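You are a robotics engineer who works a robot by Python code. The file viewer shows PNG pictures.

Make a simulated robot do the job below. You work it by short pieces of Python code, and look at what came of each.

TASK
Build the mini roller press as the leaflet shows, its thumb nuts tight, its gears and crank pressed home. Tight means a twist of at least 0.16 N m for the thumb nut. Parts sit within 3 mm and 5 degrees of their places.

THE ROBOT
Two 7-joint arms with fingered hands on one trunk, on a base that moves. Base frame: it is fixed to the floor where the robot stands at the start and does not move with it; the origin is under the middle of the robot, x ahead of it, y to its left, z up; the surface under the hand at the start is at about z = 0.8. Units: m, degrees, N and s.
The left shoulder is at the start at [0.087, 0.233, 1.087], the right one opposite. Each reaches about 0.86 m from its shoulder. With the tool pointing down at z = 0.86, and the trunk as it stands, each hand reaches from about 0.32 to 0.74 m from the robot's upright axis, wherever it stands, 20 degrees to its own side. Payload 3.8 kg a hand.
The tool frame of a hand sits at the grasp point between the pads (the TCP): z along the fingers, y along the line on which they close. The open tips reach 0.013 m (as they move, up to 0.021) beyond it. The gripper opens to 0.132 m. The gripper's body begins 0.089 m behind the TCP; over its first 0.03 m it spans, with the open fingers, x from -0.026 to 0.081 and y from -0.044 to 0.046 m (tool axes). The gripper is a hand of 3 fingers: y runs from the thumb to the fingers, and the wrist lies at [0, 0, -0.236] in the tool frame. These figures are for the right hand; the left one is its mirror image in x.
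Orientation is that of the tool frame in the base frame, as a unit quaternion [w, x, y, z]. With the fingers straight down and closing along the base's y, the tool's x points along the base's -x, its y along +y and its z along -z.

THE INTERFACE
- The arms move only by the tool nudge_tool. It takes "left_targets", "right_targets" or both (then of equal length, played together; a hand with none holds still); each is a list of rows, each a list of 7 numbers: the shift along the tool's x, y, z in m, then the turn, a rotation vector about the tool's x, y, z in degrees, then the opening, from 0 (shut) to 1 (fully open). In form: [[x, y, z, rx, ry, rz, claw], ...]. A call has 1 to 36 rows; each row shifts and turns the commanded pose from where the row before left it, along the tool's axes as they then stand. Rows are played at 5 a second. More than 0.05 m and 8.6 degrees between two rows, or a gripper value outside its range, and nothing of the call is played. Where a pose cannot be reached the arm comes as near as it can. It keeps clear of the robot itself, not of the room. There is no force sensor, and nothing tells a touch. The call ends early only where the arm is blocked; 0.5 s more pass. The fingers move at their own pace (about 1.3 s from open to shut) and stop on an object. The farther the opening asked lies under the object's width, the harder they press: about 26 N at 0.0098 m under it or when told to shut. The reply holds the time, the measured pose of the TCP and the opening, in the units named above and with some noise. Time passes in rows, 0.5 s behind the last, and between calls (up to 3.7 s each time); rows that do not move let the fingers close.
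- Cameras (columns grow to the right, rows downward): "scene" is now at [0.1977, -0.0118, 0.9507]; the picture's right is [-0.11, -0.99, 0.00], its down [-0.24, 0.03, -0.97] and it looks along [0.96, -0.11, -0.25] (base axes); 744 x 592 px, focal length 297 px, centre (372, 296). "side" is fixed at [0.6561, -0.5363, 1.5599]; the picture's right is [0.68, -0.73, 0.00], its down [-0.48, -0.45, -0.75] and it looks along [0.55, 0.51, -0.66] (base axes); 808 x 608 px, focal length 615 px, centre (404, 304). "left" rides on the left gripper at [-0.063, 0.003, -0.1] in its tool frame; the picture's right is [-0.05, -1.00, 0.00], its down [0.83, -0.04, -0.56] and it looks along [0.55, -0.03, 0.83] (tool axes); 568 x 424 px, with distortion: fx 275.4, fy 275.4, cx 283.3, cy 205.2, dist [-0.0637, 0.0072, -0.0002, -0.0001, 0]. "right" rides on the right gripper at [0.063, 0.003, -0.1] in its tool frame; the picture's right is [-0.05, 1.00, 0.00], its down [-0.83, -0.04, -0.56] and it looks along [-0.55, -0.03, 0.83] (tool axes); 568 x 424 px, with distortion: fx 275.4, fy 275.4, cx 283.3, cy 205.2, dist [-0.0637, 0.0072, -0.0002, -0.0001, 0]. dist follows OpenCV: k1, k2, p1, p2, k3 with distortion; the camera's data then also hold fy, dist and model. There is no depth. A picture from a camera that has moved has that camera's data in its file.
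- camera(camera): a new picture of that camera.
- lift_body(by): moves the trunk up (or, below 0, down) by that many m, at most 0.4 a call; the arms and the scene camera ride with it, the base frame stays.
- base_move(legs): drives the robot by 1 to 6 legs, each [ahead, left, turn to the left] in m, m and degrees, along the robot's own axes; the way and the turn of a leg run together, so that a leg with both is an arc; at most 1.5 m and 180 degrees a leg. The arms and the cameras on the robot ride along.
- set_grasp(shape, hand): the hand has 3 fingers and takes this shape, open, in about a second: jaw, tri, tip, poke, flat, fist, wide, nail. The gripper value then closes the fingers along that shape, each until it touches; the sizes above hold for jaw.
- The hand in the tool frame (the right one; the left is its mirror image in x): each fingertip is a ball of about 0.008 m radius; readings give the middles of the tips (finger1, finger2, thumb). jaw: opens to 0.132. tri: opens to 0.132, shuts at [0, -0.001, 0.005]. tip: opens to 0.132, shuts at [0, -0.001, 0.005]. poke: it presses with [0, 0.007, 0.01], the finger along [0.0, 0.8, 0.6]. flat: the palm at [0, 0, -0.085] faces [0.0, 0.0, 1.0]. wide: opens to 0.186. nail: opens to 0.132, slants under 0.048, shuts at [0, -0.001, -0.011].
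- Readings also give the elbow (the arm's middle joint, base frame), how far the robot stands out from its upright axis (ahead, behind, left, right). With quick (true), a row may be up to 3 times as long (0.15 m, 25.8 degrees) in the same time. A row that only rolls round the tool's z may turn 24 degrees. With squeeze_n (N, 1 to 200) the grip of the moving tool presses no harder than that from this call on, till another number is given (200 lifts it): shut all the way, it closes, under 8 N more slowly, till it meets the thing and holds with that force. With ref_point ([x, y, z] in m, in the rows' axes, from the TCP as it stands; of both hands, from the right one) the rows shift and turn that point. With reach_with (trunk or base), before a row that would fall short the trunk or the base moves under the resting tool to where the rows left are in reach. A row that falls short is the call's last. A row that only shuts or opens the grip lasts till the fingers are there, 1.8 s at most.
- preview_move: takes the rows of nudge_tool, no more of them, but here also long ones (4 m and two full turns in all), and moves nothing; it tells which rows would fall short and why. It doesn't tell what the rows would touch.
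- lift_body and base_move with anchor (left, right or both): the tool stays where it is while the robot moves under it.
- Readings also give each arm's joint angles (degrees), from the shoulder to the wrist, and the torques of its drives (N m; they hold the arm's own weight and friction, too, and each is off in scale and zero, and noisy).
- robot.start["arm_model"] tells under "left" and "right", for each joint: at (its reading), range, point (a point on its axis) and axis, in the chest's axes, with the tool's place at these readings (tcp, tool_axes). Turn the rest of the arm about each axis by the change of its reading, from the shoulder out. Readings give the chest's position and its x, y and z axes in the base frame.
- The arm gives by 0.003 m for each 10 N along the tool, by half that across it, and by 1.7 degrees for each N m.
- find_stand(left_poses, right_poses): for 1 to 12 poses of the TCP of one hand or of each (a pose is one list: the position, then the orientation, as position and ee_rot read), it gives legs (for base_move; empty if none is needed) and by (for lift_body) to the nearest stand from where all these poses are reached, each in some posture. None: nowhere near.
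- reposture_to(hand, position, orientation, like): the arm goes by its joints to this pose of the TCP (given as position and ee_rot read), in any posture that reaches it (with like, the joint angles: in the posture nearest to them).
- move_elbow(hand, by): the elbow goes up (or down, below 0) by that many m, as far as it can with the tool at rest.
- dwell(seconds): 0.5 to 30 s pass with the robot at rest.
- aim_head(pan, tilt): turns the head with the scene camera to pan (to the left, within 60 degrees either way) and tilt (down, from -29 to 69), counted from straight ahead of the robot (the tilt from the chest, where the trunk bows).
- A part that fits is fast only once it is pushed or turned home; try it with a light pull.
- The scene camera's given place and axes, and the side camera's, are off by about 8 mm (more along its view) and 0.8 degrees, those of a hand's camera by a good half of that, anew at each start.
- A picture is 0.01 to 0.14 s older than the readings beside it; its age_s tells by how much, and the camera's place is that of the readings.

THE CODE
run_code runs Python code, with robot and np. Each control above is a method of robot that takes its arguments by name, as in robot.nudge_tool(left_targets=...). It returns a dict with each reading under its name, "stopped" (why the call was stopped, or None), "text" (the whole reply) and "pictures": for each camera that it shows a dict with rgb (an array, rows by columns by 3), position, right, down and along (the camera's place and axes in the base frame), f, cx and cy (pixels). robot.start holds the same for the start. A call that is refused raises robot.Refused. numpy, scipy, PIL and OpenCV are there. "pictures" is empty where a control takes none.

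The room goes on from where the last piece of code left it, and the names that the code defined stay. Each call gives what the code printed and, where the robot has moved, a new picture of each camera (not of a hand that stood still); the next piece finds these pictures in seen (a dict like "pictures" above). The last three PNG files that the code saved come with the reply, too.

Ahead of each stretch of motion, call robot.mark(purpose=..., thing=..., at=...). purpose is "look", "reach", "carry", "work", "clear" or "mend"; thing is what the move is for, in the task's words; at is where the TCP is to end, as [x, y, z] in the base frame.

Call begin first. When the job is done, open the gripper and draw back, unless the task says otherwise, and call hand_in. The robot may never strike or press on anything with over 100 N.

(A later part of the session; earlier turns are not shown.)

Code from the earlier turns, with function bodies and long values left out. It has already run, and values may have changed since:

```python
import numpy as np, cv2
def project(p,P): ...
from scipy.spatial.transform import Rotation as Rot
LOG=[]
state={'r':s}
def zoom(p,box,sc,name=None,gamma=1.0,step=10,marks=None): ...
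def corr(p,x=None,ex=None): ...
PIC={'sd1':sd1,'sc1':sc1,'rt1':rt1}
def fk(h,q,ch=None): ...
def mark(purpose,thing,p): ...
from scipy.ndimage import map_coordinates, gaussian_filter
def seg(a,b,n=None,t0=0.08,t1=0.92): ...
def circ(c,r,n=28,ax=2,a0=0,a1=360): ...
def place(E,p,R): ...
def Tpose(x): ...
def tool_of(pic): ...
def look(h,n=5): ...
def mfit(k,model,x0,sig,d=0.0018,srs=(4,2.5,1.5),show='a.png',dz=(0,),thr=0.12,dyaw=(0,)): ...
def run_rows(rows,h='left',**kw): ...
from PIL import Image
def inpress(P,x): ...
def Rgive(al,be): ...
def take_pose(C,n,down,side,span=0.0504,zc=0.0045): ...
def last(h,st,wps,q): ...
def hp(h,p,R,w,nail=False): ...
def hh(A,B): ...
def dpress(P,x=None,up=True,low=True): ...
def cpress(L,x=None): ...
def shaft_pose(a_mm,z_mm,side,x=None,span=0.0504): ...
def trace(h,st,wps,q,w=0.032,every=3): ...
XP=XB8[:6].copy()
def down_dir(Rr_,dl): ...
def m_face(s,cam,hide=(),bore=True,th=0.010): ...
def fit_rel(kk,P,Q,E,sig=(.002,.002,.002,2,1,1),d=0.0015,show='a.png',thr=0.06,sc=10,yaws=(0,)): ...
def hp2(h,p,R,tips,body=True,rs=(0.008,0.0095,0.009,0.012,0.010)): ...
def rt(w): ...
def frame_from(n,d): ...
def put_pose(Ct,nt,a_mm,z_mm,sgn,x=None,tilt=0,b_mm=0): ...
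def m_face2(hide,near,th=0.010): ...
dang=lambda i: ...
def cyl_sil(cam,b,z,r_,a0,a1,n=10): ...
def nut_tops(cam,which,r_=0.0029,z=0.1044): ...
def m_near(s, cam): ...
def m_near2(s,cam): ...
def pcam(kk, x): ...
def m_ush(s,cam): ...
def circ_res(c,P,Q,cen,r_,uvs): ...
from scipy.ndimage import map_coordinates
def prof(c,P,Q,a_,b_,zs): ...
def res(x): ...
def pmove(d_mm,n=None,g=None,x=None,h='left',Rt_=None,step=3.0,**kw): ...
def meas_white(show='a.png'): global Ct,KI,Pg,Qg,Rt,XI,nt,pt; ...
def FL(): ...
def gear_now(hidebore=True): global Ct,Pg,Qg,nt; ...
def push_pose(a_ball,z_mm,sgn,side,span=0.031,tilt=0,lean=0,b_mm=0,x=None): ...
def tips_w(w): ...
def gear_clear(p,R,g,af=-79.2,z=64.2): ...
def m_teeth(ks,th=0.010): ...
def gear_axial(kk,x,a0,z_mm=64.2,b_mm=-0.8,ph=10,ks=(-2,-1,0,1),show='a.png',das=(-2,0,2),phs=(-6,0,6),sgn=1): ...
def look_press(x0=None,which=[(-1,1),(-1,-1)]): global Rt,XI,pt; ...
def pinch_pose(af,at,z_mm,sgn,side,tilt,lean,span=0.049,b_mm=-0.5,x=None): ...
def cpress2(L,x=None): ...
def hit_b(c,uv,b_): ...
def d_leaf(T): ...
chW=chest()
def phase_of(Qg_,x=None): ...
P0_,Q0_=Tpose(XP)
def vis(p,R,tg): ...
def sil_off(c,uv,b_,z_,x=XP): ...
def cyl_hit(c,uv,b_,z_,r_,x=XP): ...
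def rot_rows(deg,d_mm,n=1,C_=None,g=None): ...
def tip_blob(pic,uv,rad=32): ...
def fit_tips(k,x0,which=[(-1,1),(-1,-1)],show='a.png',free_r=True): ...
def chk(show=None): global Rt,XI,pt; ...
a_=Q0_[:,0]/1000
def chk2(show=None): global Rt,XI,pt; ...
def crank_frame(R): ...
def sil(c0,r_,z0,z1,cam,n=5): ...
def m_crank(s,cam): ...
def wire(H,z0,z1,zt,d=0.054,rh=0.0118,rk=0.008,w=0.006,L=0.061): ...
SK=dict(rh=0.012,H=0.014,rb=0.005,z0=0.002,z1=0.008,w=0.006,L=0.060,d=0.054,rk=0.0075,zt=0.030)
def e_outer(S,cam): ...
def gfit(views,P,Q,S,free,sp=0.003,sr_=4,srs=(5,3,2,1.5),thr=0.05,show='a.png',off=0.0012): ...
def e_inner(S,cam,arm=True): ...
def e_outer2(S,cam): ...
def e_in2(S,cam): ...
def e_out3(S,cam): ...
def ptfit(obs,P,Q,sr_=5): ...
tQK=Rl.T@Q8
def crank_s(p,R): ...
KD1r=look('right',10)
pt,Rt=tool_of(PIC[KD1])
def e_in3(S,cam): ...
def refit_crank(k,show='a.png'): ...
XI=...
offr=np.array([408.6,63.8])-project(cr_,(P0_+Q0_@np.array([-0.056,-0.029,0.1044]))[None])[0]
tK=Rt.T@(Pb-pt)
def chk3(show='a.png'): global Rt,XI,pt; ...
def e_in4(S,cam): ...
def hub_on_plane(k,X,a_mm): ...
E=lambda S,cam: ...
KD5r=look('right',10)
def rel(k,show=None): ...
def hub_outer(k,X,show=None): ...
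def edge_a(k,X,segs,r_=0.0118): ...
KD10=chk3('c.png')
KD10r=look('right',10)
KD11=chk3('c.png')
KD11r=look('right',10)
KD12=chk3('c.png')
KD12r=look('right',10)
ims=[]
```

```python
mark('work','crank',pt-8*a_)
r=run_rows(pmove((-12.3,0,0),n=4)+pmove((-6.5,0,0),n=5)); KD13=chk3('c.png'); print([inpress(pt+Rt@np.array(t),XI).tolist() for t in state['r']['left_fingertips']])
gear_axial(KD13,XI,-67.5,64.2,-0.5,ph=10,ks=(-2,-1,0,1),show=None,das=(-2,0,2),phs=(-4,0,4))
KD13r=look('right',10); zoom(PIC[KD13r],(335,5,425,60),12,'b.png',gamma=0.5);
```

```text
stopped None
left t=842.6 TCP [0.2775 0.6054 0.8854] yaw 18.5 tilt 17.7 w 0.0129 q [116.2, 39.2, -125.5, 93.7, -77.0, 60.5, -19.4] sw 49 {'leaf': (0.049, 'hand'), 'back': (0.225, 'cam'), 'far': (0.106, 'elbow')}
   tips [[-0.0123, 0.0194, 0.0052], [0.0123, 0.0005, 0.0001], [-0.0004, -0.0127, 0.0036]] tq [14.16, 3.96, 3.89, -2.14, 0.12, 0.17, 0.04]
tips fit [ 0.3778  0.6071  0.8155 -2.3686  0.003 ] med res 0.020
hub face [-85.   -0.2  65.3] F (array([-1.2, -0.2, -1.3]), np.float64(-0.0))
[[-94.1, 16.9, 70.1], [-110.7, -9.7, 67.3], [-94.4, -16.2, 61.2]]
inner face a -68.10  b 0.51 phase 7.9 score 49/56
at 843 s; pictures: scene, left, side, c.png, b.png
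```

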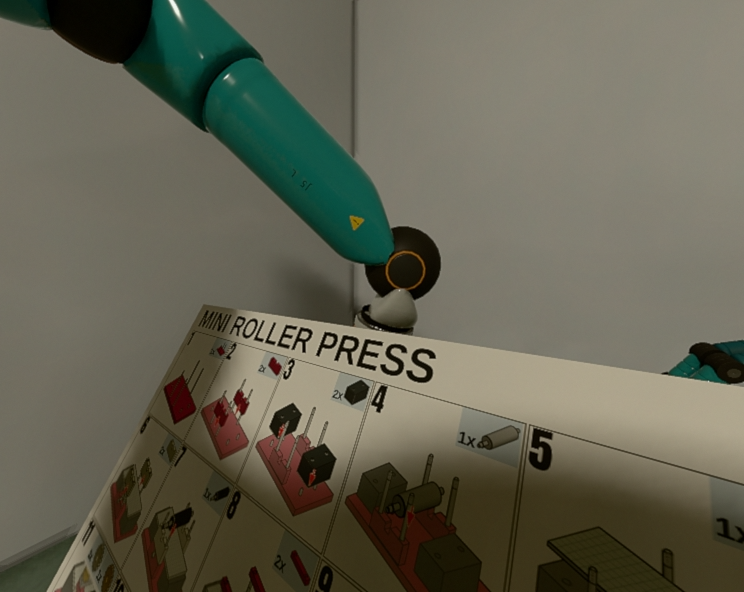

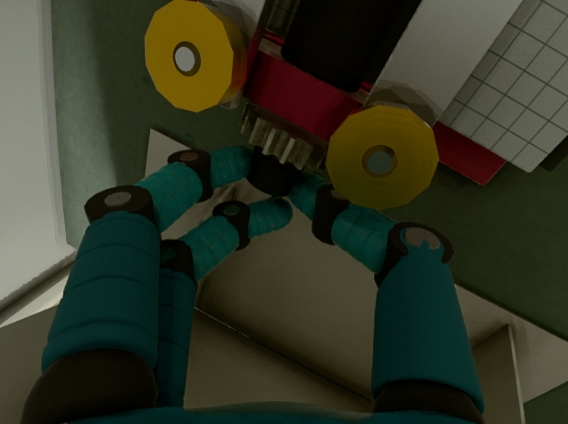

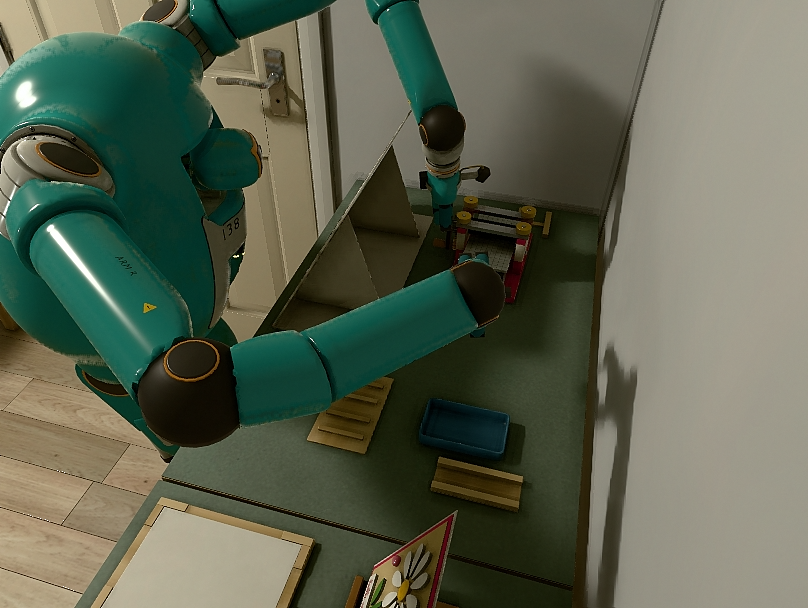

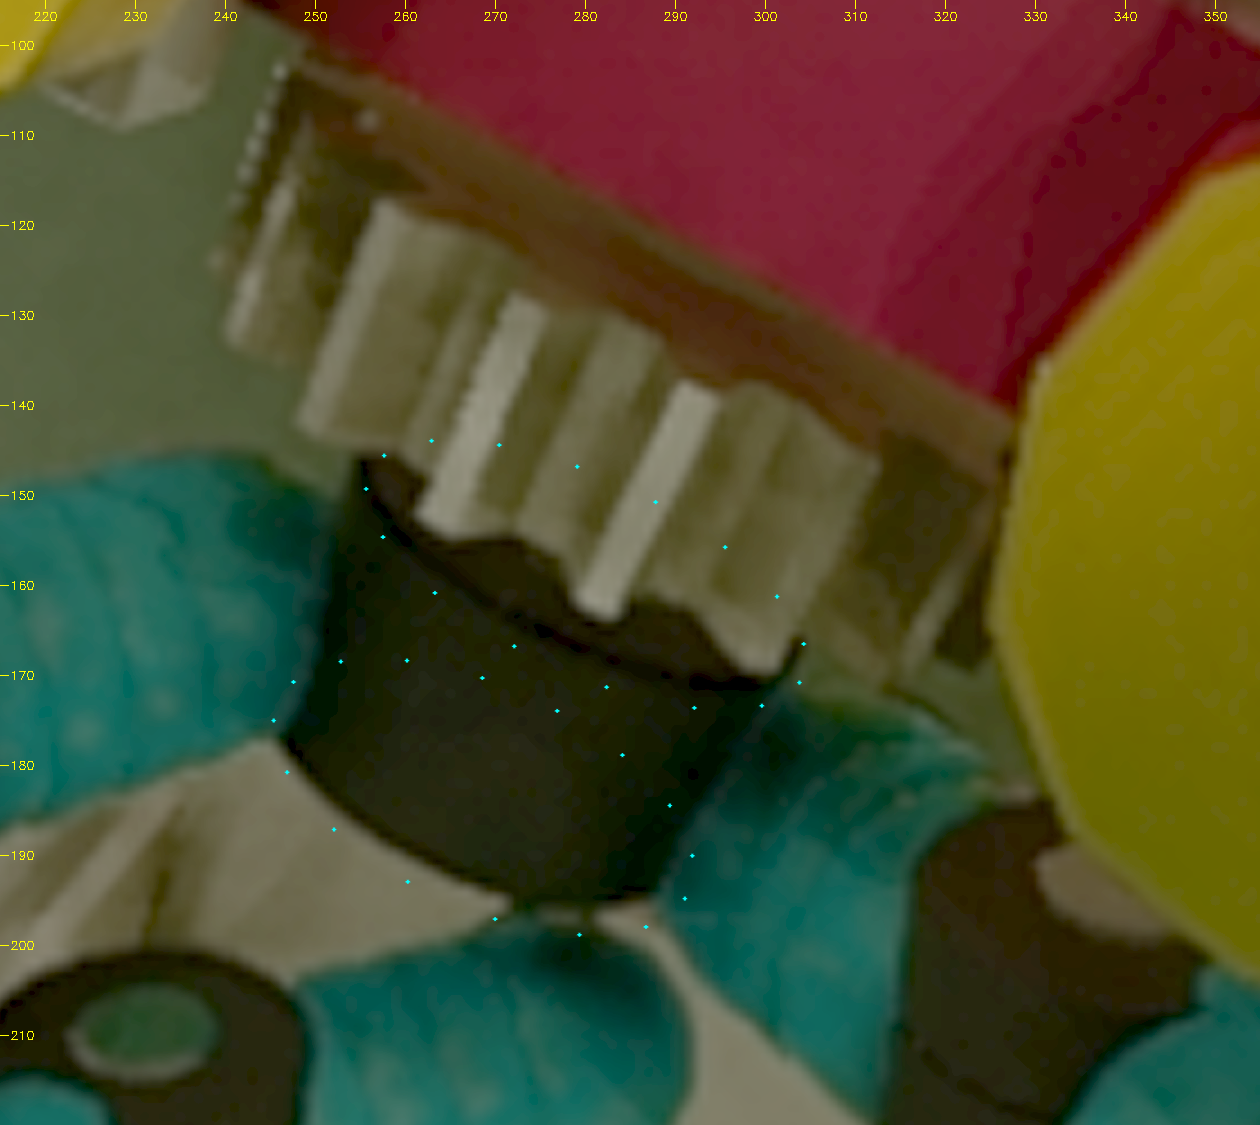

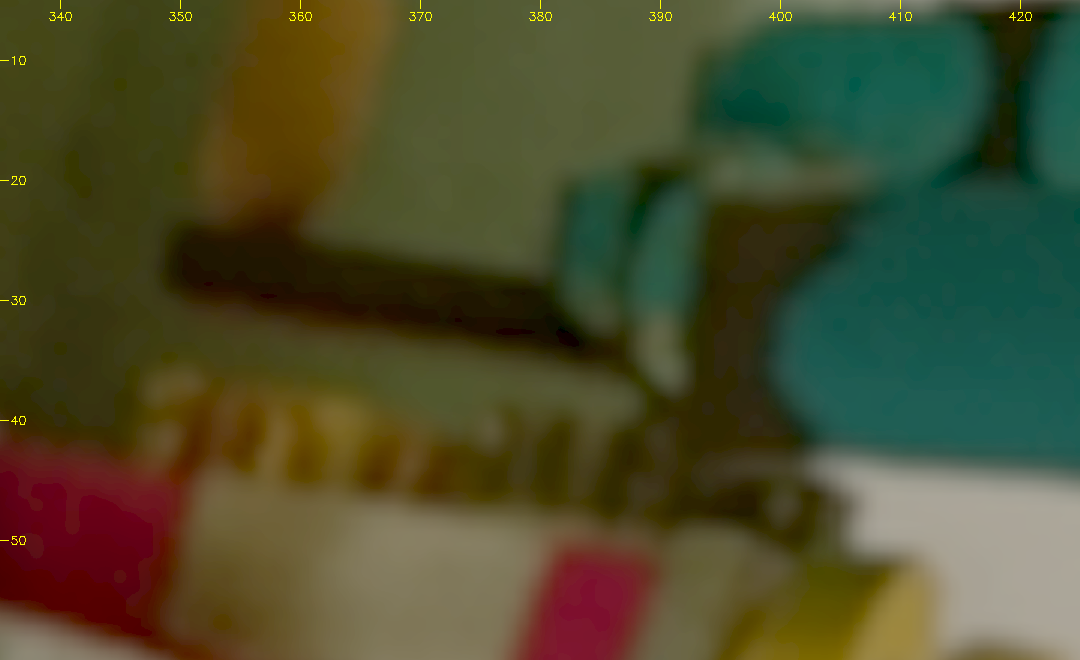

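```python
def edge_v(k,u0,u1,v0,v1,f):
    im=PIC[k]['rgb'].astype(float); p=f(im[v0:v1,u0:u1]).mean(1); p=np.interp(np.arange(0,len(p)-1,0.05),np.arange(len(p)),p); mid=(p[:20].mean()+p[-30:].mean())/2
    i=np.argmax((p>mid) if p[-1]>p[0] else (p<mid)); return round(v0+i*0.05,2)
rg=lambda im:im[...,0]-im[...,1]
for k in(KD1r,KD5r,KD13r):
    print(k,'brass',[edge_v(k,u,u+4,33,43,rg) for u in(349,353,357)],'cap',edge_v(k,381,387,46,56,rg),'red block',edge_v(k,338,346,37,48,rg))
Image.fromarray(np.vstack([zoom(PIC[k],(340,26,410,54),16,None,gamma=0.5) for k in(KD5r,KD13r)])).save('a.png')
print(edge_a(KD13,XI,[((254,180),(250,186)),((260,186),(257,192)),((266,189),(264,196))]))
```

```text
rt315 brass [np.float64(36.55), np.float64(36.65), np.float64(37.3)] cap 51.0 red block 42.55
rt320 brass [np.float64(36.9), np.float64(36.9), np.float64(37.55)] cap 51.25 red block 42.95
rt334 brass [np.float64(36.7), np.float64(37.3), np.float64(37.85)] cap 50.65 red block 42.85
[np.float64(-98.1), np.float64(-97.8), np.float64(-97.7)]
at 843 s; pictures: a.png
```

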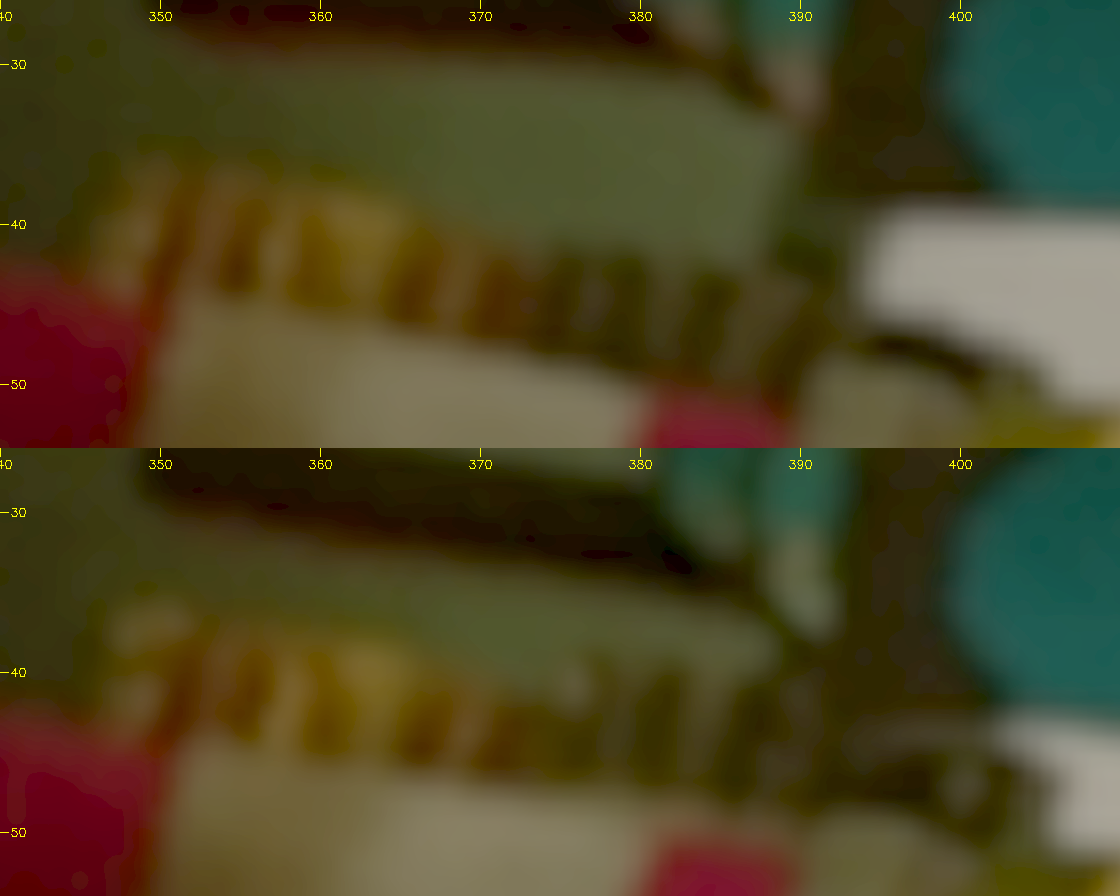

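```python
cD=corr(PIC[KD13]); im=PIC[KD13]['rgb'].astype(float).sum(2)
for u in(266,272,287,292): print(u,[(v,int(im[v,u])) for v in range(156,175)])
print([cyl_hit(cD,uv,0.3,64.2,11.8,XI) for uv in[(266,159.6),(272,163.3),(287,169.3),(292,170.4)]])
c=corr(PIC[KD13r]); ims=[]
def PP(L): return P0_+np.array(L,float)/1000@Q0_.T
for a_in in(-84,-86):
    pts=np.vstack([PP([(a_in,6.4-(64-z)*0.05,z) for z in np.arange(5,50,5)]),PP([(a_in-6,-6.4-(64-z)*0.05,z) for z in np.arange(5,50,5)]),PP([(-78.1,0.3+20.9*np.sin(t),64.2+20.9*np.cos(t)) for t in np.radians(np.arange(180,340,12))]),PP([(-75,0.8+20.9*np.sin(t),25.6+20.9*np.cos(t)) for t in np.radians(np.arange(180,340,12))]),PP([(-56,-29,104.4)]),PP([(-63.5,-39,z) for z in np.arange(10,82,8)])])
    ims.append(zoom(c,(338,16,420,70),14,None,gamma=0.5,marks=project(c,pts)+offr))
Image.fromarray(ims[0]).save('a.png')
```

```text
266 [(156, 6), (157, 7), (158, 5), (159, 3), (160, 2), (161, 8), (162, 7), (163, 9), (164, 11), (165, 8), (166, 8), (167, 9), (168, 10), (169, 8), (170, 10), (171, 10), (172, 10), (173, 10), (174, 10)]
272 [(156, 8), (157, 9), (158, 9), (159, 9), (160, 9), (161, 12), (162, 7), (163, 2), (164, 2), (165, 7), (166, 8), (167, 9), (168, 9), (169, 9), (170, 9), (171, 9), (172, 9), (173, 10), (174, 11)]
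287 [(156, 101), (157, 71), (158, 64), (159, 69), (160, 78), (161, 39), (162, 16), (163, 8), (164, 9), (165, 9), (166, 9), (167, 10), (168, 6), (169, 2), (170, 2), (171, 4), (172, 7), (173, 8), (174, 5)]
292 [(156, 77), (157, 89), (158, 92), (159, 92), (160, 89), (161, 89), (162, 80), (163, 34), (164, 12), (165, 8), (166, 10), (167, 9), (168, 9), (169, 7), (170, 1), (171, 0), (172, 2), (173, 3), (174, 3)]
[array([-84.2,   3.4,  75.6]), array([-84.1,   0.5,  76. ]), array([-84. ,  -5.7,  74.3]), array([-84. ,  -7.6,  72.9])]
at 843 s; pictures: a.png
```

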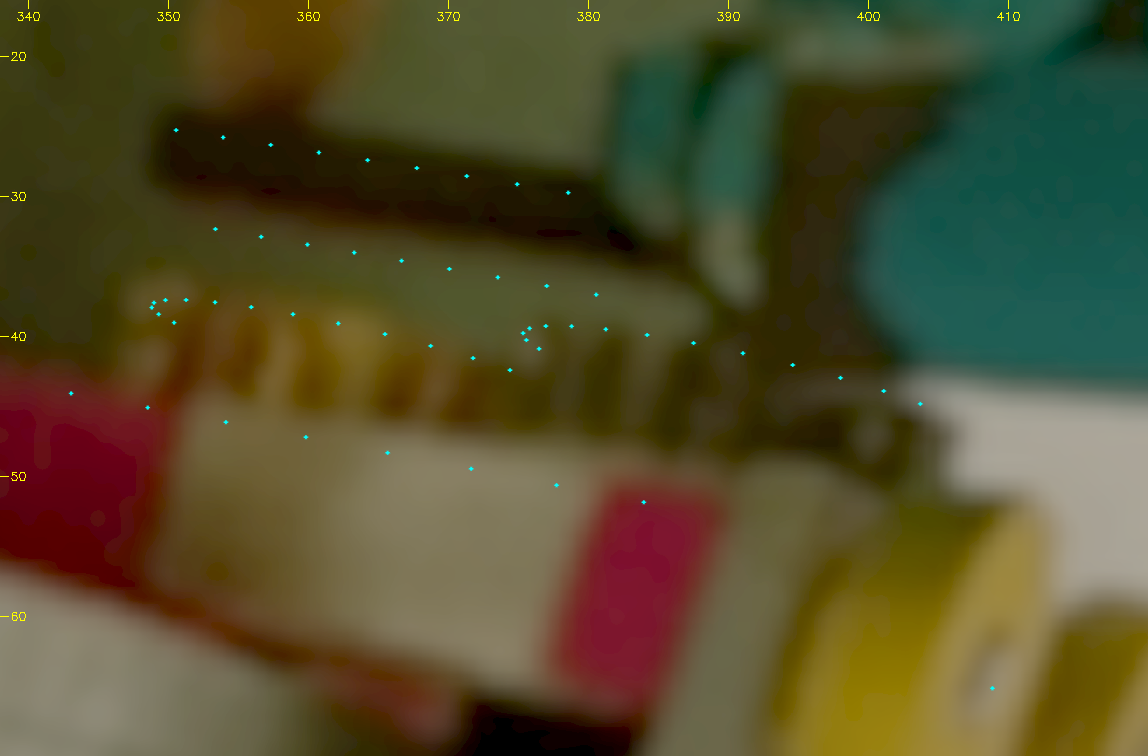

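```python
names={v:n for n,v in globals().items() if isinstance(v,str) and v in PIC}
import io,contextlib
for k in [k for k in PIC if k.startswith('lt') and 248<=int(k[2:])<=269]:
    p_,R_=tool_of(PIC[k]); ip=inpress(p_,XP)
    if abs(ip[1])<15 and ip[0]>-115 and ip[2]<90:
        with contextlib.redirect_stdout(io.StringIO()):
            try:
                X=fit_tips(k,XP,show=None)
                res=[gear_axial(k,X,a0,64.2,-0.8,ph=ph,ks=(-2,-1,0,1),show=None,das=(-1.5,0,1.5),phs=(-6,0,6)) for a0,ph in((-66.5,3.5),)]
            except Exception as e: res=str(e); X=XP
        print(k,names.get(k),inpress(p_,X),np.round(res,1) if not isinstance(res,str) else res)
for r_ in LOG:
    if 'left_position' in r_ or 'left_joint angles' in r_:
        if 690<r_['time']<730: 
            q=np.array(r_['left_joint angles']); print(round(r_['time'],1),inpress(fk('left',q,chW)[0],XP),r_['left_width'],r_['left_joint torques'][3:6])
```

```text
Traceback (most recent call last):
  File "code466", line 3, in <module>
    for k in [k for k in PIC if k.startswith('lt') and 248<=int(k[2:])<=269]:
                                                            ~~~^^^^^^^
ValueError: invalid literal for int() with base 10: '6_t'
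at 843 s; pictures: none, as the robot has not moved
```

```python
for k in [k for k in PIC if k.startswith('lt') and k[2:].isdigit() and 245<=int(k[2:])<=269]:
    p_,R_=tool_of(PIC[k]); ip=inpress(p_,XP)
    if abs(ip[1])<15 and ip[0]>-115 and ip[2]<90:
        with contextlib.redirect_stdout(io.StringIO()):
            try:
                X=fit_tips(k,XP,show=None)
                res=[gear_axial(k,X,a0,64.2,-0.8,ph=ph,ks=(-2,-1,0,1),show=None,das=(-3,-1.5,0,1.5),phs=(-6,0,6)) for a0,ph in((-66.5,3.5),)]
            except Exception as e: res=str(e); X=XP
        print(k,names.get(k),inpress(p_,X),np.round(res,1) if not isinstance(res,str) else res)
for r_ in LOG:
    if 'left_joint angles' in r_ and 650<r_['time']<745:
        q=np.array(r_['left_joint angles']); ip=inpress(fk('left',q,chW)[0],XP)
        if abs(ip[1])<15 and ip[2]<90: print(round(r_['time'],1),ip,r_['left_width'],r_['left_joint torques'][3:6])
```

```text
lt254 KI2 [-106.8   -4.3   67. ] [[-65.7   5.1]]
lt256 KI3 [-99.2  -4.   66.8] [[-69.8   9.1]]
lt257 KI4 [-89.6  -4.   67.2] [[-68.7   2.2]]
lt258 KI5 [-107.8   -3.4   68. ] [[-68.5  -1.5]]
lt259 KI6 [-80.4  29.3  -8.9] [[-69.9   9.7]]
lt260 KI7 [-88.3  -4.4  67.1] [[-65.1   3.1]]
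lt261 KI8 [-88.3  -4.2  66.8] [[-65.2   1.9]]
lt262 KI9 [-81.3  -2.7  63.2] [[-65.3   3.5]]
lt263 KJ0 [-80.3  -2.1  62.6] [[-65.4   3.6]]
lt264 KJ1 [-84.   -2.3  62.6] [[-68.2   3.2]]
lt265 KJ2 [-83.8  -2.5  63. ] [[-67.9   3.8]]
654.7 [ 3.   4.4 87.1] 0.0935 [-3.23, -0.01, -0.08]
656.6 [ 3.   4.4 87.1] 0.0941 [-3.39, 0.0, -0.08]
667.6 [  6.3 -10.3  86.2] 0.0692 [2.11, 4.92, -1.52]
669.9 [-0.1 -2.1 86.3] 0.0956 [-3.4, -0.08, -0.15]
670.8 [ 0.7 -1.1 86.8] 0.131 [-3.18, 0.0, -0.07]
676.5 [-1.7 -0.3 82.5] 0.0687 [-4.06, -0.12, -0.22]
677.7 [-2.1 -0.6 87.8] 0.07 [-6.36, -0.13, 0.22]
712.5 [-119.3   -2.6   62.4] 0.0249 [-2.54, -0.18, -0.02]
714.1 [-108.2   -5.4   64.5] 0.0249 [-2.41, -0.16, 0.0]
715.8 [-99.5  -4.2  68.8] 0.0249 [-2.96, -0.08, 0.09]
717.2 [-90.3  -5.   69.1] 0.0249 [-3.25, -0.12, -0.03]
722.2 [-108.9   -3.6   66.1] 0.0125 [-2.62, -0.18, 0.1]
724.2 [-93.5  -4.3  64.9] 0.012 [-3.38, -0.22, 0.05]
725.8 [-87.4  -5.1  65.1] 0.0107 [-7.45, -2.14, -1.46]
726.6 [-87.6  -4.6  64.4] 0.0116 [-9.69, -2.88, -2.51]
729.5 [-81.9  -3.2  61.3] 0.0474 [-3.13, -0.19, 0.0]
731.0 [-81.2  -2.3  61. ] 0.0276 [-2.91, -0.25, 0.14]
732.3 [-85.6  -3.3  60.4] 0.0266 [-1.01, 0.51, 0.54]
734.4 [-84.2  -3.4  61.6] 0.0485 [-2.57, -0.25, 0.04]
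737.4 [-84.5  -2.9  62.5] 0.0488 [-2.63, -0.21, 0.09]
740.5 [-84.5  -2.9  62.5] 0.0488 [-2.8, -0.19, 0.08]
741.8 [-83.8  -2.5  62.8] 0.0488 [-2.72, -0.2, 0.11]
at 843 s; pictures: none, as the robot has not moved
```

```python
mark('mend','crank',pt-13*a_)
r=run_rows(pmove((-13.0,0,0.3),n=6)); tq0=np.array(state['r']['left_joint torques'])
KE1=look('left',12); pt,Rt=tool_of(PIC[KE1]); KE1r=look('right',10)
XI=mfit(KE1,lambda s,c:nut_tops(c,[(-1,1),(-1,-1)]),list(XP),[.002,.002,.0008,0.3,0,0],d=0.0012,dz=(0,),srs=(4,3,2,1.5),show=None,thr=0.07)
print(inpress(pt+Rt@tK,XI))
zoom(PIC[KE1],(215,95,355,220),9,'c.png',gamma=0.5,marks=project(corr(PIC[KE1]),place(np.vstack([circ((0,0,0),SK['rh'],16),circ((0,0,SK['H']),SK['rh'],16)]),pt+Rt@tK,Rt@tQK)[:,:3]))
Image.fromarray(np.vstack([zoom(PIC[k],(340,0,420,50),12,None,gamma=0.5) for k in(KD1r,KE1r)])).save('b.png')
```

```text
stopped None
left t=844.0 TCP [0.2653 0.6059 0.886 ] yaw 18.5 tilt 17.7 w 0.0129 q [117.1, 40.5, -126.0, 97.2, -78.1, 59.8, -17.2] sw 49 {'leaf': (0.037, 'hand'), 'back': (0.237, 'cam'), 'far': (0.101, 'elbow')}
   tips [[-0.0123, 0.0194, 0.0052], [0.0123, 0.0005, 0.0001], [-0.0004, -0.0127, 0.0036]] tq [14.49, 3.9, 4.37, -2.87, -0.16, 0.16, -0.02]
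fit [0.3772, 0.6072, 0.8172, -2.2028, 0.0, 0.0] 
  sd [0.0001, 0.0001, 0.0001, 0.0949, 0.0, 0.0] n 27 / 32 med|e| 0.42
[-97.5   0.4  66.3]
at 844 s; pictures: scene, left, side, c.png, b.png
```

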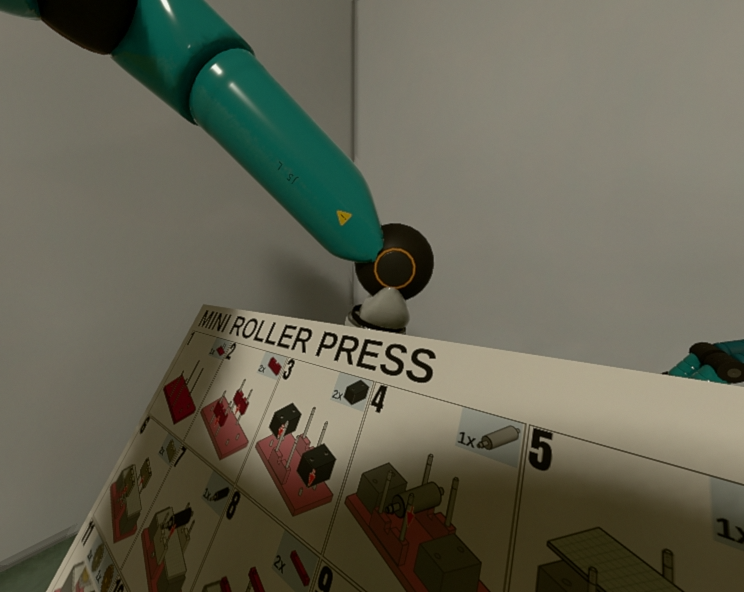

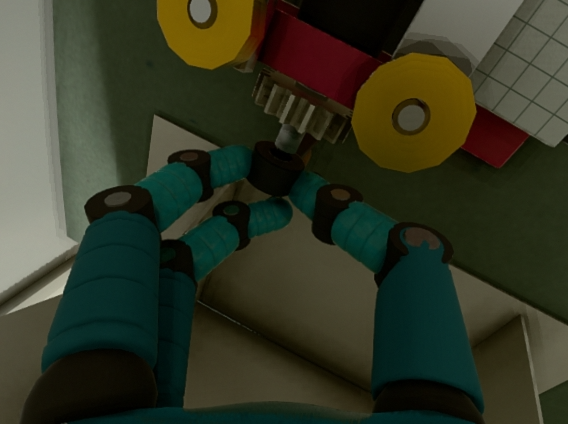

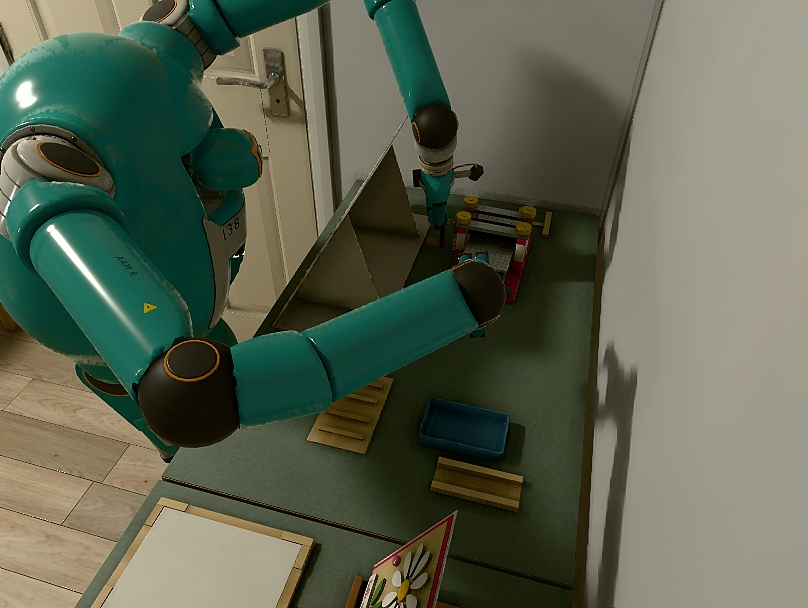

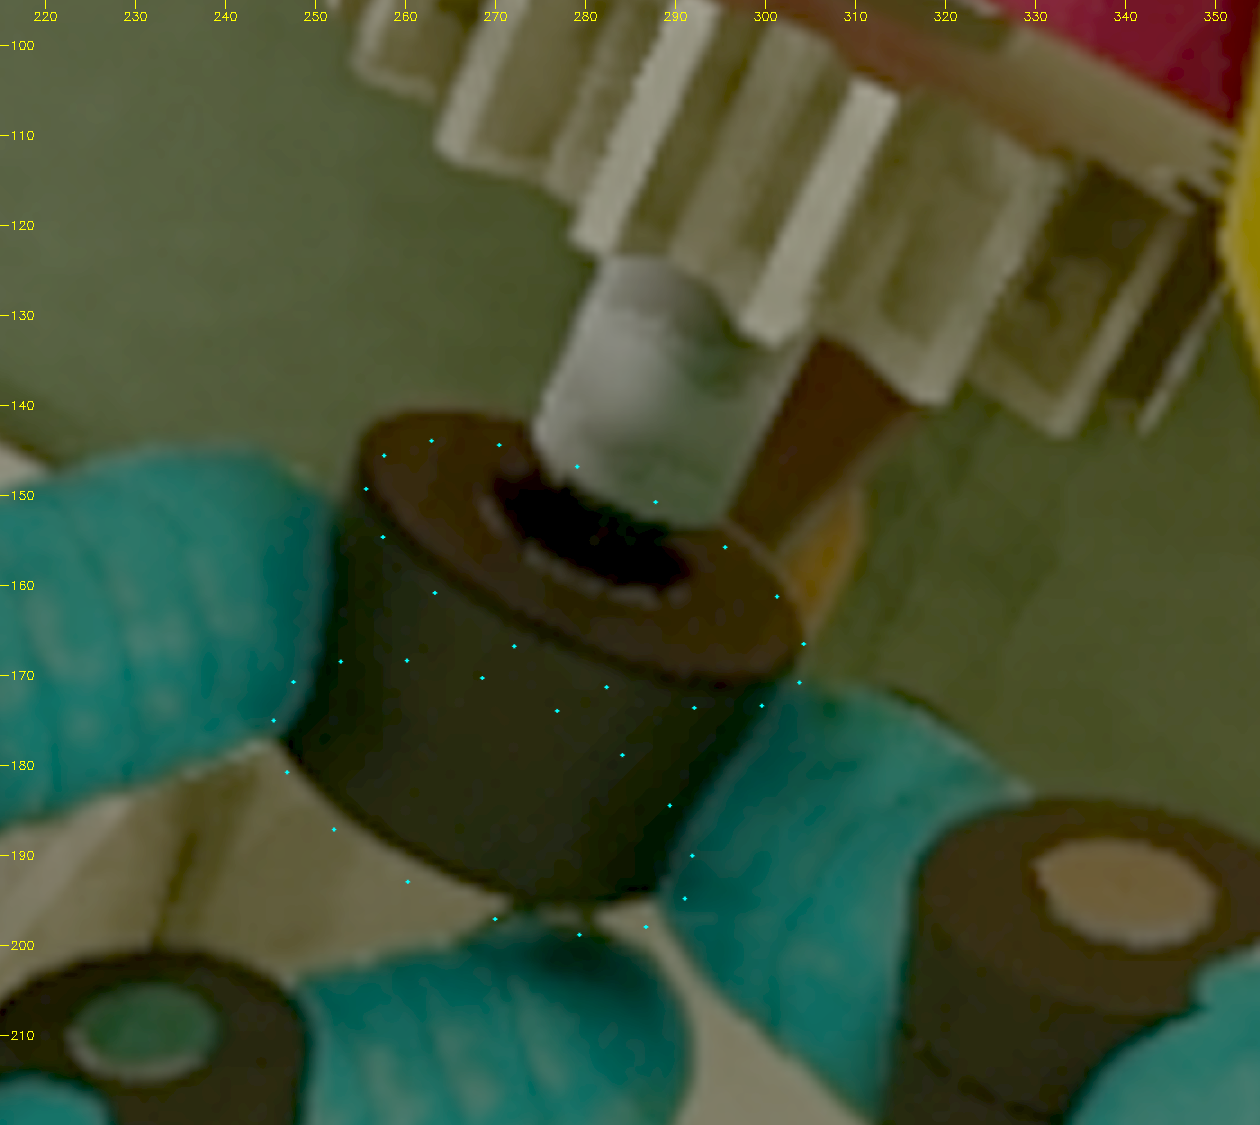

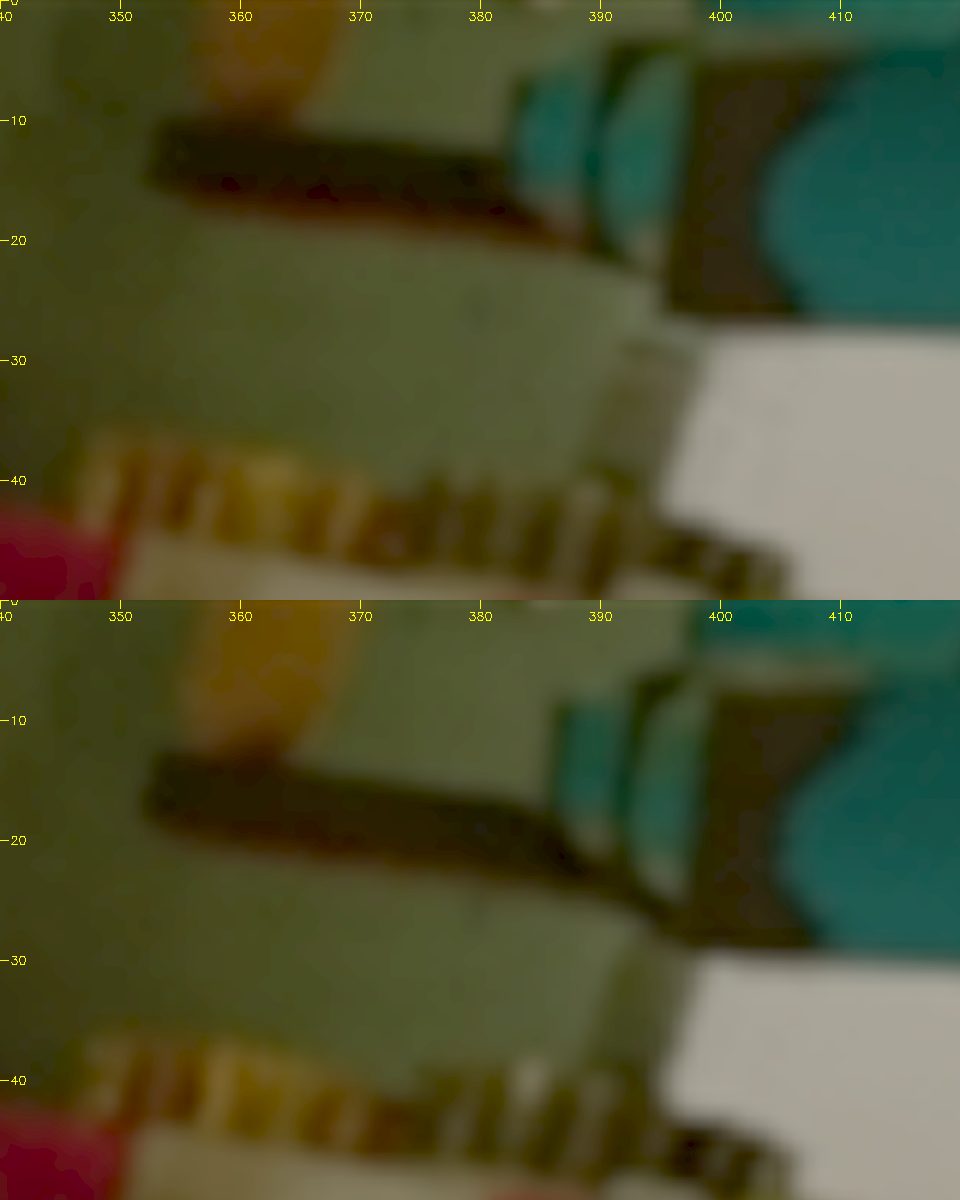

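```python
cD=corr(PIC[KE1]); Pq,Qq=Tpose(XI)
P1,Q1,_=gfit([(cD,e_in4)],pt+Rt@tK+0.0015*Qq[:,0],Rt@tQK,SK,{},sp=0.001,sr_=1.0,srs=(3,2,1.5,1.2),show=None,thr=0.04)
print('hub by size',inpress(P1,XI),(Qq.T@Q1[:,2]).round(3))
Qs_=np.c_[-Qq[:,2],-Qq[:,1],-Qq[:,0]]; Ps,_,_=gfit([(cD,E)],Pq+Qq@np.array([-0.0933,0,0.0642]),Qs_,SK,{},sp=0.0005,sr_=0.05,srs=(2,1.5,1.2),show=None,thr=0.04); print('shaft',inpress(Ps,XI))
mk=[]
for an in(0,-4,-8,-12):
    Qc_=Rot.from_rotvec(Qq[:,0]*np.radians(an)).as_matrix()@Qs_; mk.append(project(cD,P1+seg([0.02,0.0064,0.0023],[0.062,0.0064,0.0023],8,0,1)[:,:3]@Qc_.T))
zoom(PIC[KE1],(270,120,330,175),20,'a.png',gamma=0.45,marks=np.vstack(mk))
gear_axial(KE1,XI,-68,64.2,-0.5,ph=7,ks=(-2,-1,0,1),show=None,das=(-1,0,1),phs=(-4,0,4))
```

```text
{} sd pos [0.07 0.19 0.37] rot [0.4 0.4 1. ] offs [] med 0.13
hub by size [-95.6   1.   67.9] [-0.999  0.013  0.039]
{} sd pos [0.08 0.39 0.9 ] rot [0. 0. 0.] offs [] med 0.20
shaft [-92.8   0.9  64.7]
inner face a -67.99  b 0.44 phase 6.6 score 46/56
at 844 s; pictures: a.png
```

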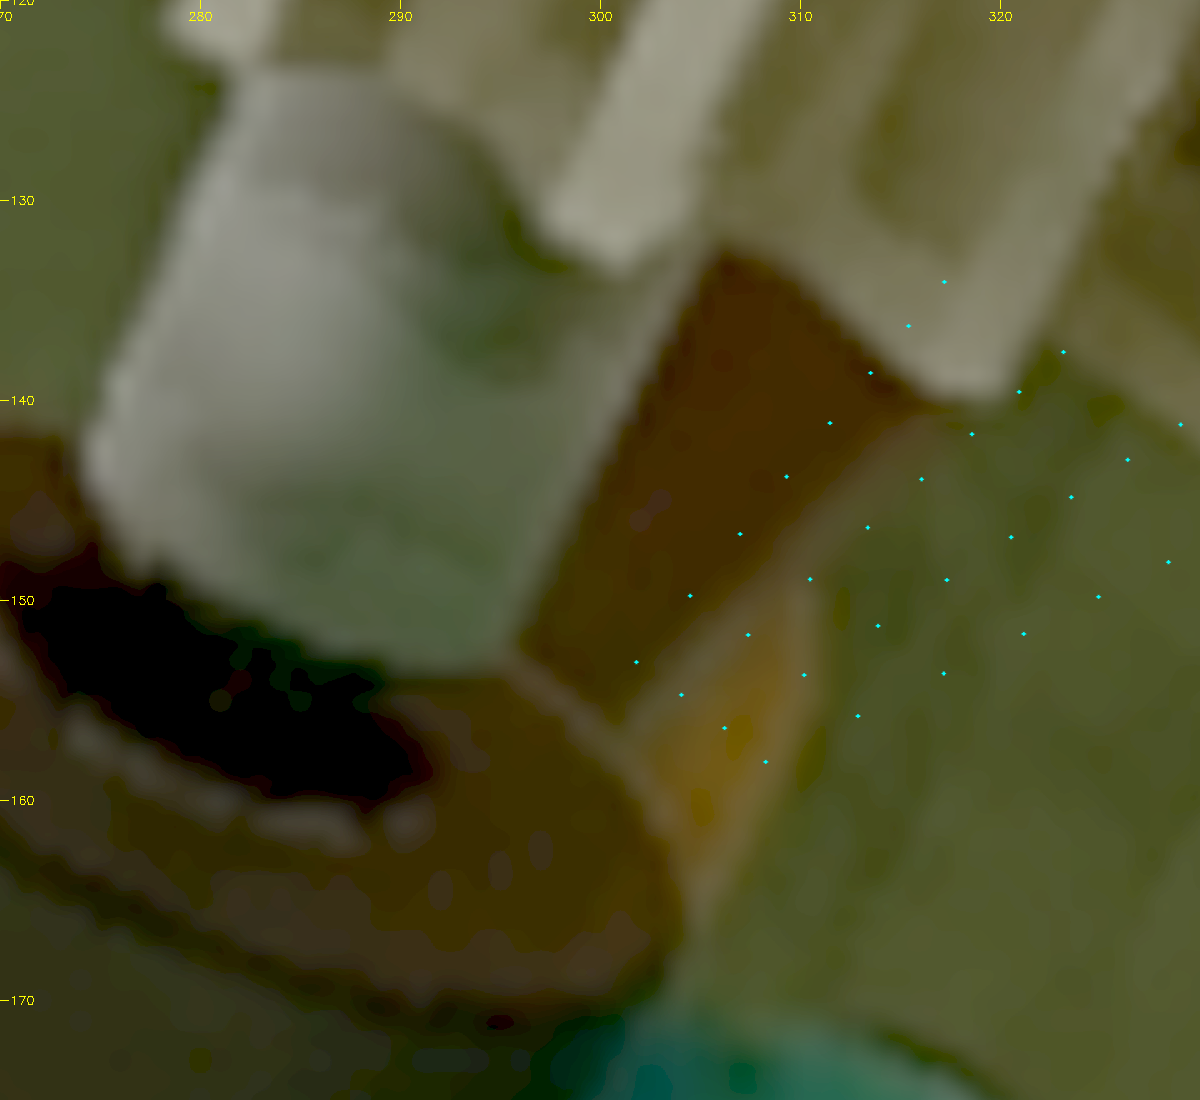

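```python
mark('work','crank',pt+21*a_)
r=run_rows(pmove((1.5,-0.4,-0.6),n=1)+pmove((7.5,0,0),n=7)); KE2=chk3('c.png')
gear_axial(KE2,XI,-66.5,64.2,0.3,ph=7,ks=(-2,-1,0,1),show=None,das=(-1.5,0,1.5),phs=(-4,0,4))
```

```text
stopped None
left t=845.9 TCP [0.2748 0.6048 0.8836] yaw 18.5 tilt 17.7 w 0.0129 q [116.4, 39.6, -125.5, 94.8, -77.4, 60.4, -18.6] sw 49 {'leaf': (0.046, 'hand'), 'back': (0.227, 'cam'), 'far': (0.105, 'elbow')}
   tips [[-0.0123, 0.0194, 0.0052], [0.0123, 0.0005, 0.0001], [-0.0004, -0.0127, 0.0036]] tq [14.43, 3.33, 4.53, -3.09, -0.16, 0.16, -0.01]
tips fit [ 0.3776  0.6068  0.817  -2.3441  0.003 ] med res 0.026
hub face [-89.   -0.4  65.3] F (array([ 0.1, -0.3, -0.1]), np.float64(-0.02))
inner face a -67.92  b 0.15 phase 4.1 score 45/56
at 846 s; pictures: scene, left, side, c.png
```

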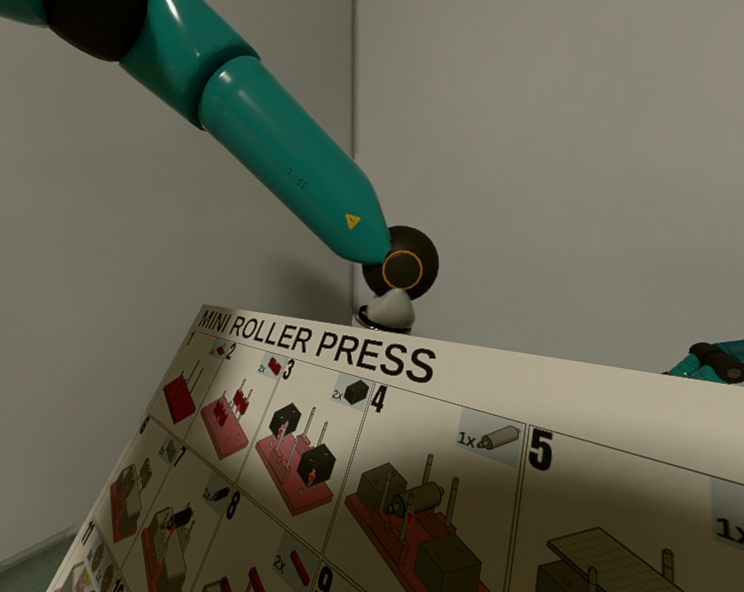

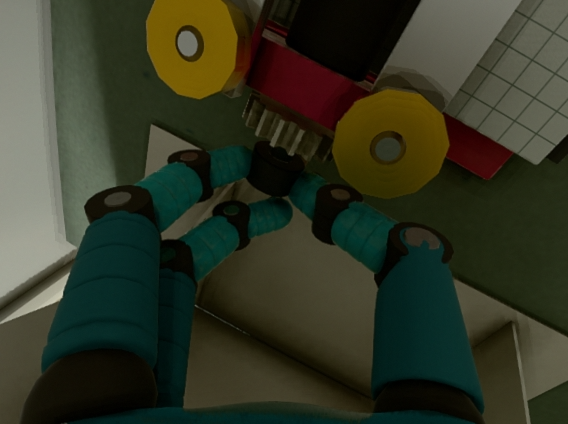

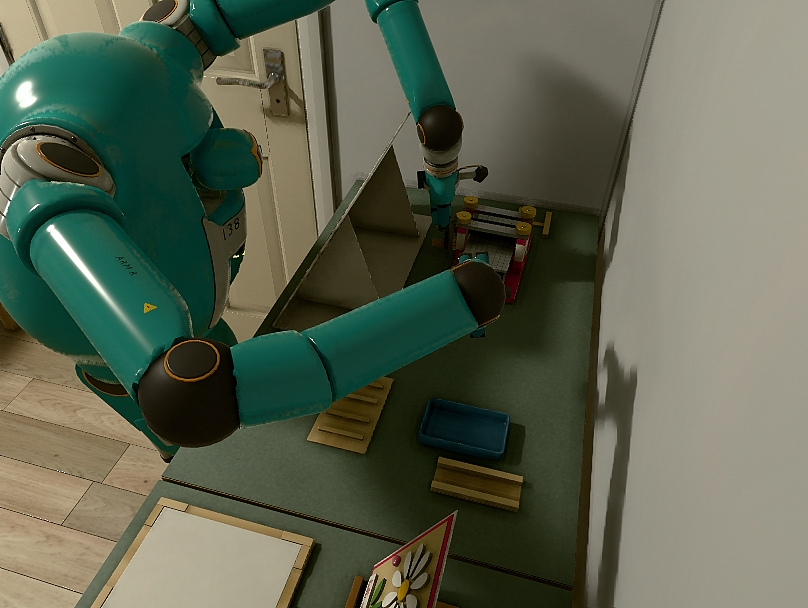

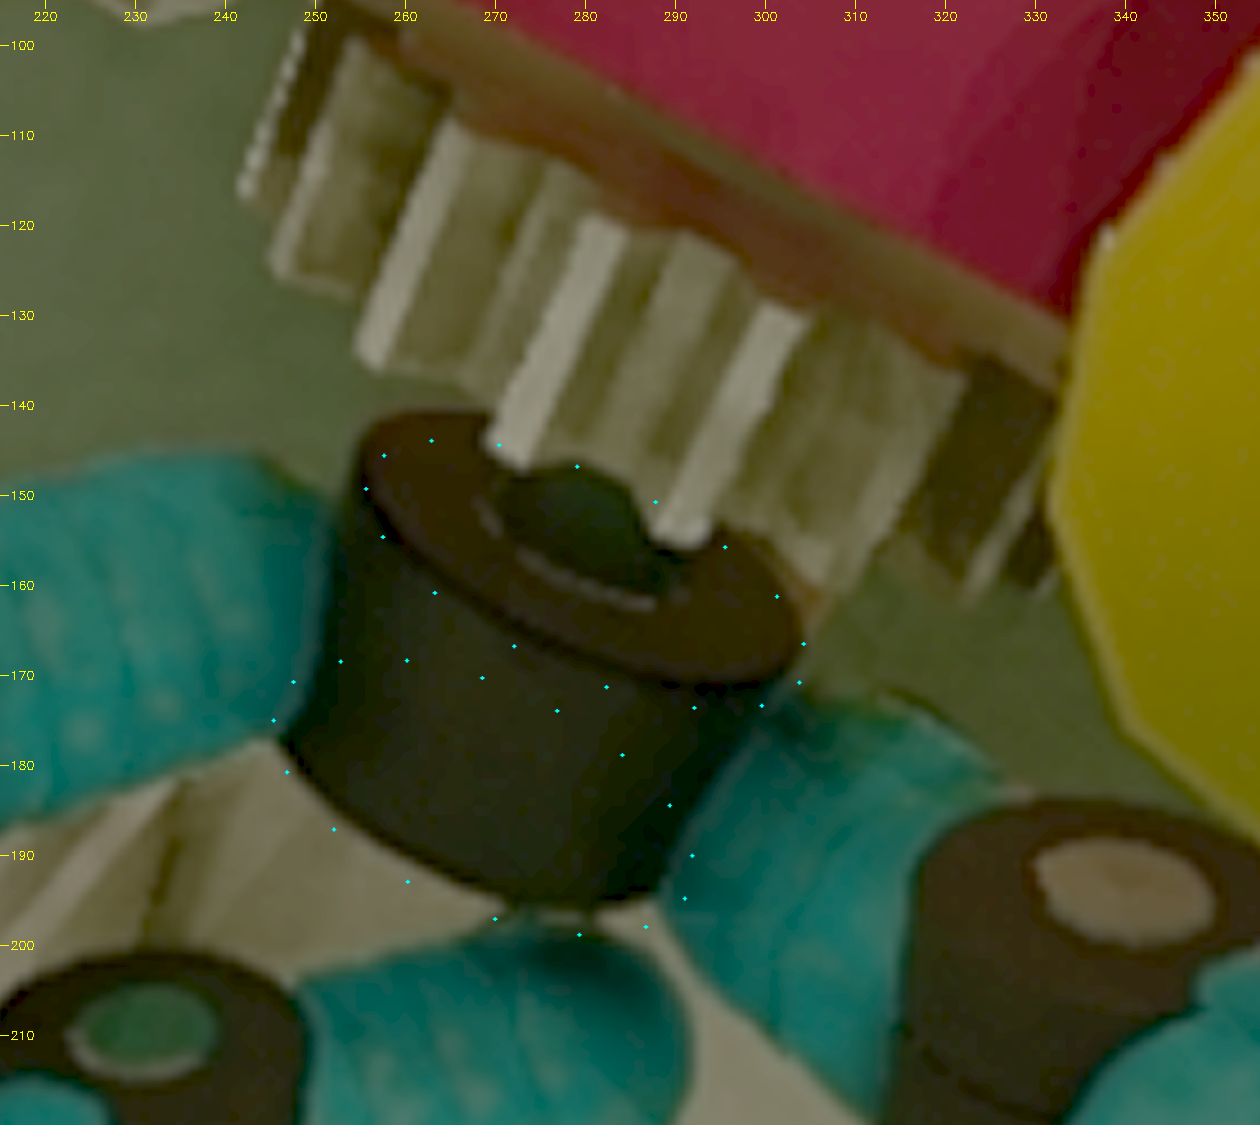

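```python
def hub_a(k,X,b_=0.0):
    c=corr(PIC[k]); Pq,Qq=Tpose(X); im=np.sqrt(gaussian_filter(PIC[k]['rgb'].astype(float).sum(2),0.5)+10); out=[]
    for an in(10,22,34):
        aa=np.arange(-86,-104,-0.05); P=np.c_[aa,np.full(len(aa),b_+11.8*np.sin(np.radians(an))),np.full(len(aa),64.2+11.8*np.cos(np.radians(an)))]; uv=project(c,Pq+P/1000@Qq.T)
        p=map_coordinates(im,[uv[:,1],uv[:,0]],order=1); lo=np.median(p[:40]); i0=np.argmax(p>lo+2.5); hi=p[i0:i0+25].max(); out.append(round(aa[np.argmax(p>(lo+hi)/2)],1))
    return out
print('before',hub_a(KD12,fit_tips(KD12,XP,show=None),0.5))
r=run_rows(pmove((10,0,0),n=5)+pmove((7,0,0),n=5)); KE3=chk3('a.png'); print(hub_a(KE3,XI,0.3),[inpress(pt+Rt@np.array(t),XI).tolist() for t in state['r']['left_fingertips']])
gear_axial(KE3,XI,-65.5,64.2,0.3,ph=6,ks=(-2,-1,0,1),show=None,das=(-1,0,1),phs=(-4,0,4))
r=run_rows(pmove((9,0,0.3),n=6)); KE4=chk3('c.png'); print(hub_a(KE4,XI,0.3),[inpress(pt+Rt@np.array(t),XI).tolist() for t in state['r']['left_fingertips']])
gear_axial(KE4,XI,-65.5,64.2,0.3,ph=6,ks=(-2,-1,0,1),show=None,das=(-1,0,1),phs=(-4,0,4))
KE4r=look('right',10); zoom(PIC[KE4r],(335,5,425,60),12,'b.png',gamma=0.5);
```

```text
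tips fit [ 0.3779  0.6076  0.8162 -2.3142  0.0029] med res 0.057
before [np.float64(-90.5), np.float64(-90.6), np.float64(-90.7)]
stopped None
left t=848.1 TCP [0.2866 0.6033 0.8848] yaw 18.6 tilt 17.9 w 0.0122 q [115.9, 37.8, -125.5, 90.6, -75.2, 61.1, -21.3] sw 49 {'leaf': (0.058, 'fore'), 'back': (0.215, 'cam'), 'far': (0.112, 'elbow')}
   tips [[-0.0123, 0.0194, 0.0052], [0.0123, 0.0005, 0.0001], [-0.0002, -0.0124, 0.0026]] tq [16.18, 3.73, 5.3, -5.24, -1.23, -1.68, -0.03]
tips fit [ 0.3769  0.6082  0.8165 -2.394   0.0029] med res 0.044
hub face [-76.3  -0.9  65.2] F (array([ 9. , -1.2, -3.2]), np.float64(0.04))
[np.float64(-90.5), np.float64(-90.6), np.float64(-90.9)] [[-85.4, 16.1, 70.1], [-102.0, -10.5, 67.4], [-85.9, -17.1, 62.2]]
inner face a -65.06  b -0.02 phase 3.7 score 44/56
stopped None
left t=849.8 TCP [0.29   0.6018 0.8843] yaw 18.4 tilt 18.0 w 0.011 q [115.3, 37.0, -125.0, 88.7, -74.3, 61.9, -22.7] sw 49 {'leaf': (0.062, 'fore'), 'back': (0.211, 'cam'), 'far': (0.114, 'elbow')}
   tips [[-0.0116, 0.0218, 0.0061], [0.0117, 0.0026, 0.0017], [-0.0002, -0.0102, 0.002]] tq [19.38, 4.97, 6.2, -10.28, -3.46, -2.71, 0.0]
tips fit [ 0.3779  0.6074  0.817  -2.314   0.0029] med res 0.051
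hub face [-72.5  -2.4  64.3] F (array([20.2,  1.9, -2.6]), np.float64(0.05))
[np.float64(-90.5), np.float64(-90.7), np.float64(-90.7)] [[-83.0, 16.8, 69.2], [-98.3, -9.4, 65.9], [-82.8, -16.8, 62.6]]
inner face a -65.08  b 0.45 phase 6.8 score 45/56
at 850 s; pictures: scene, left, side, a.png, c.png, b.png
```

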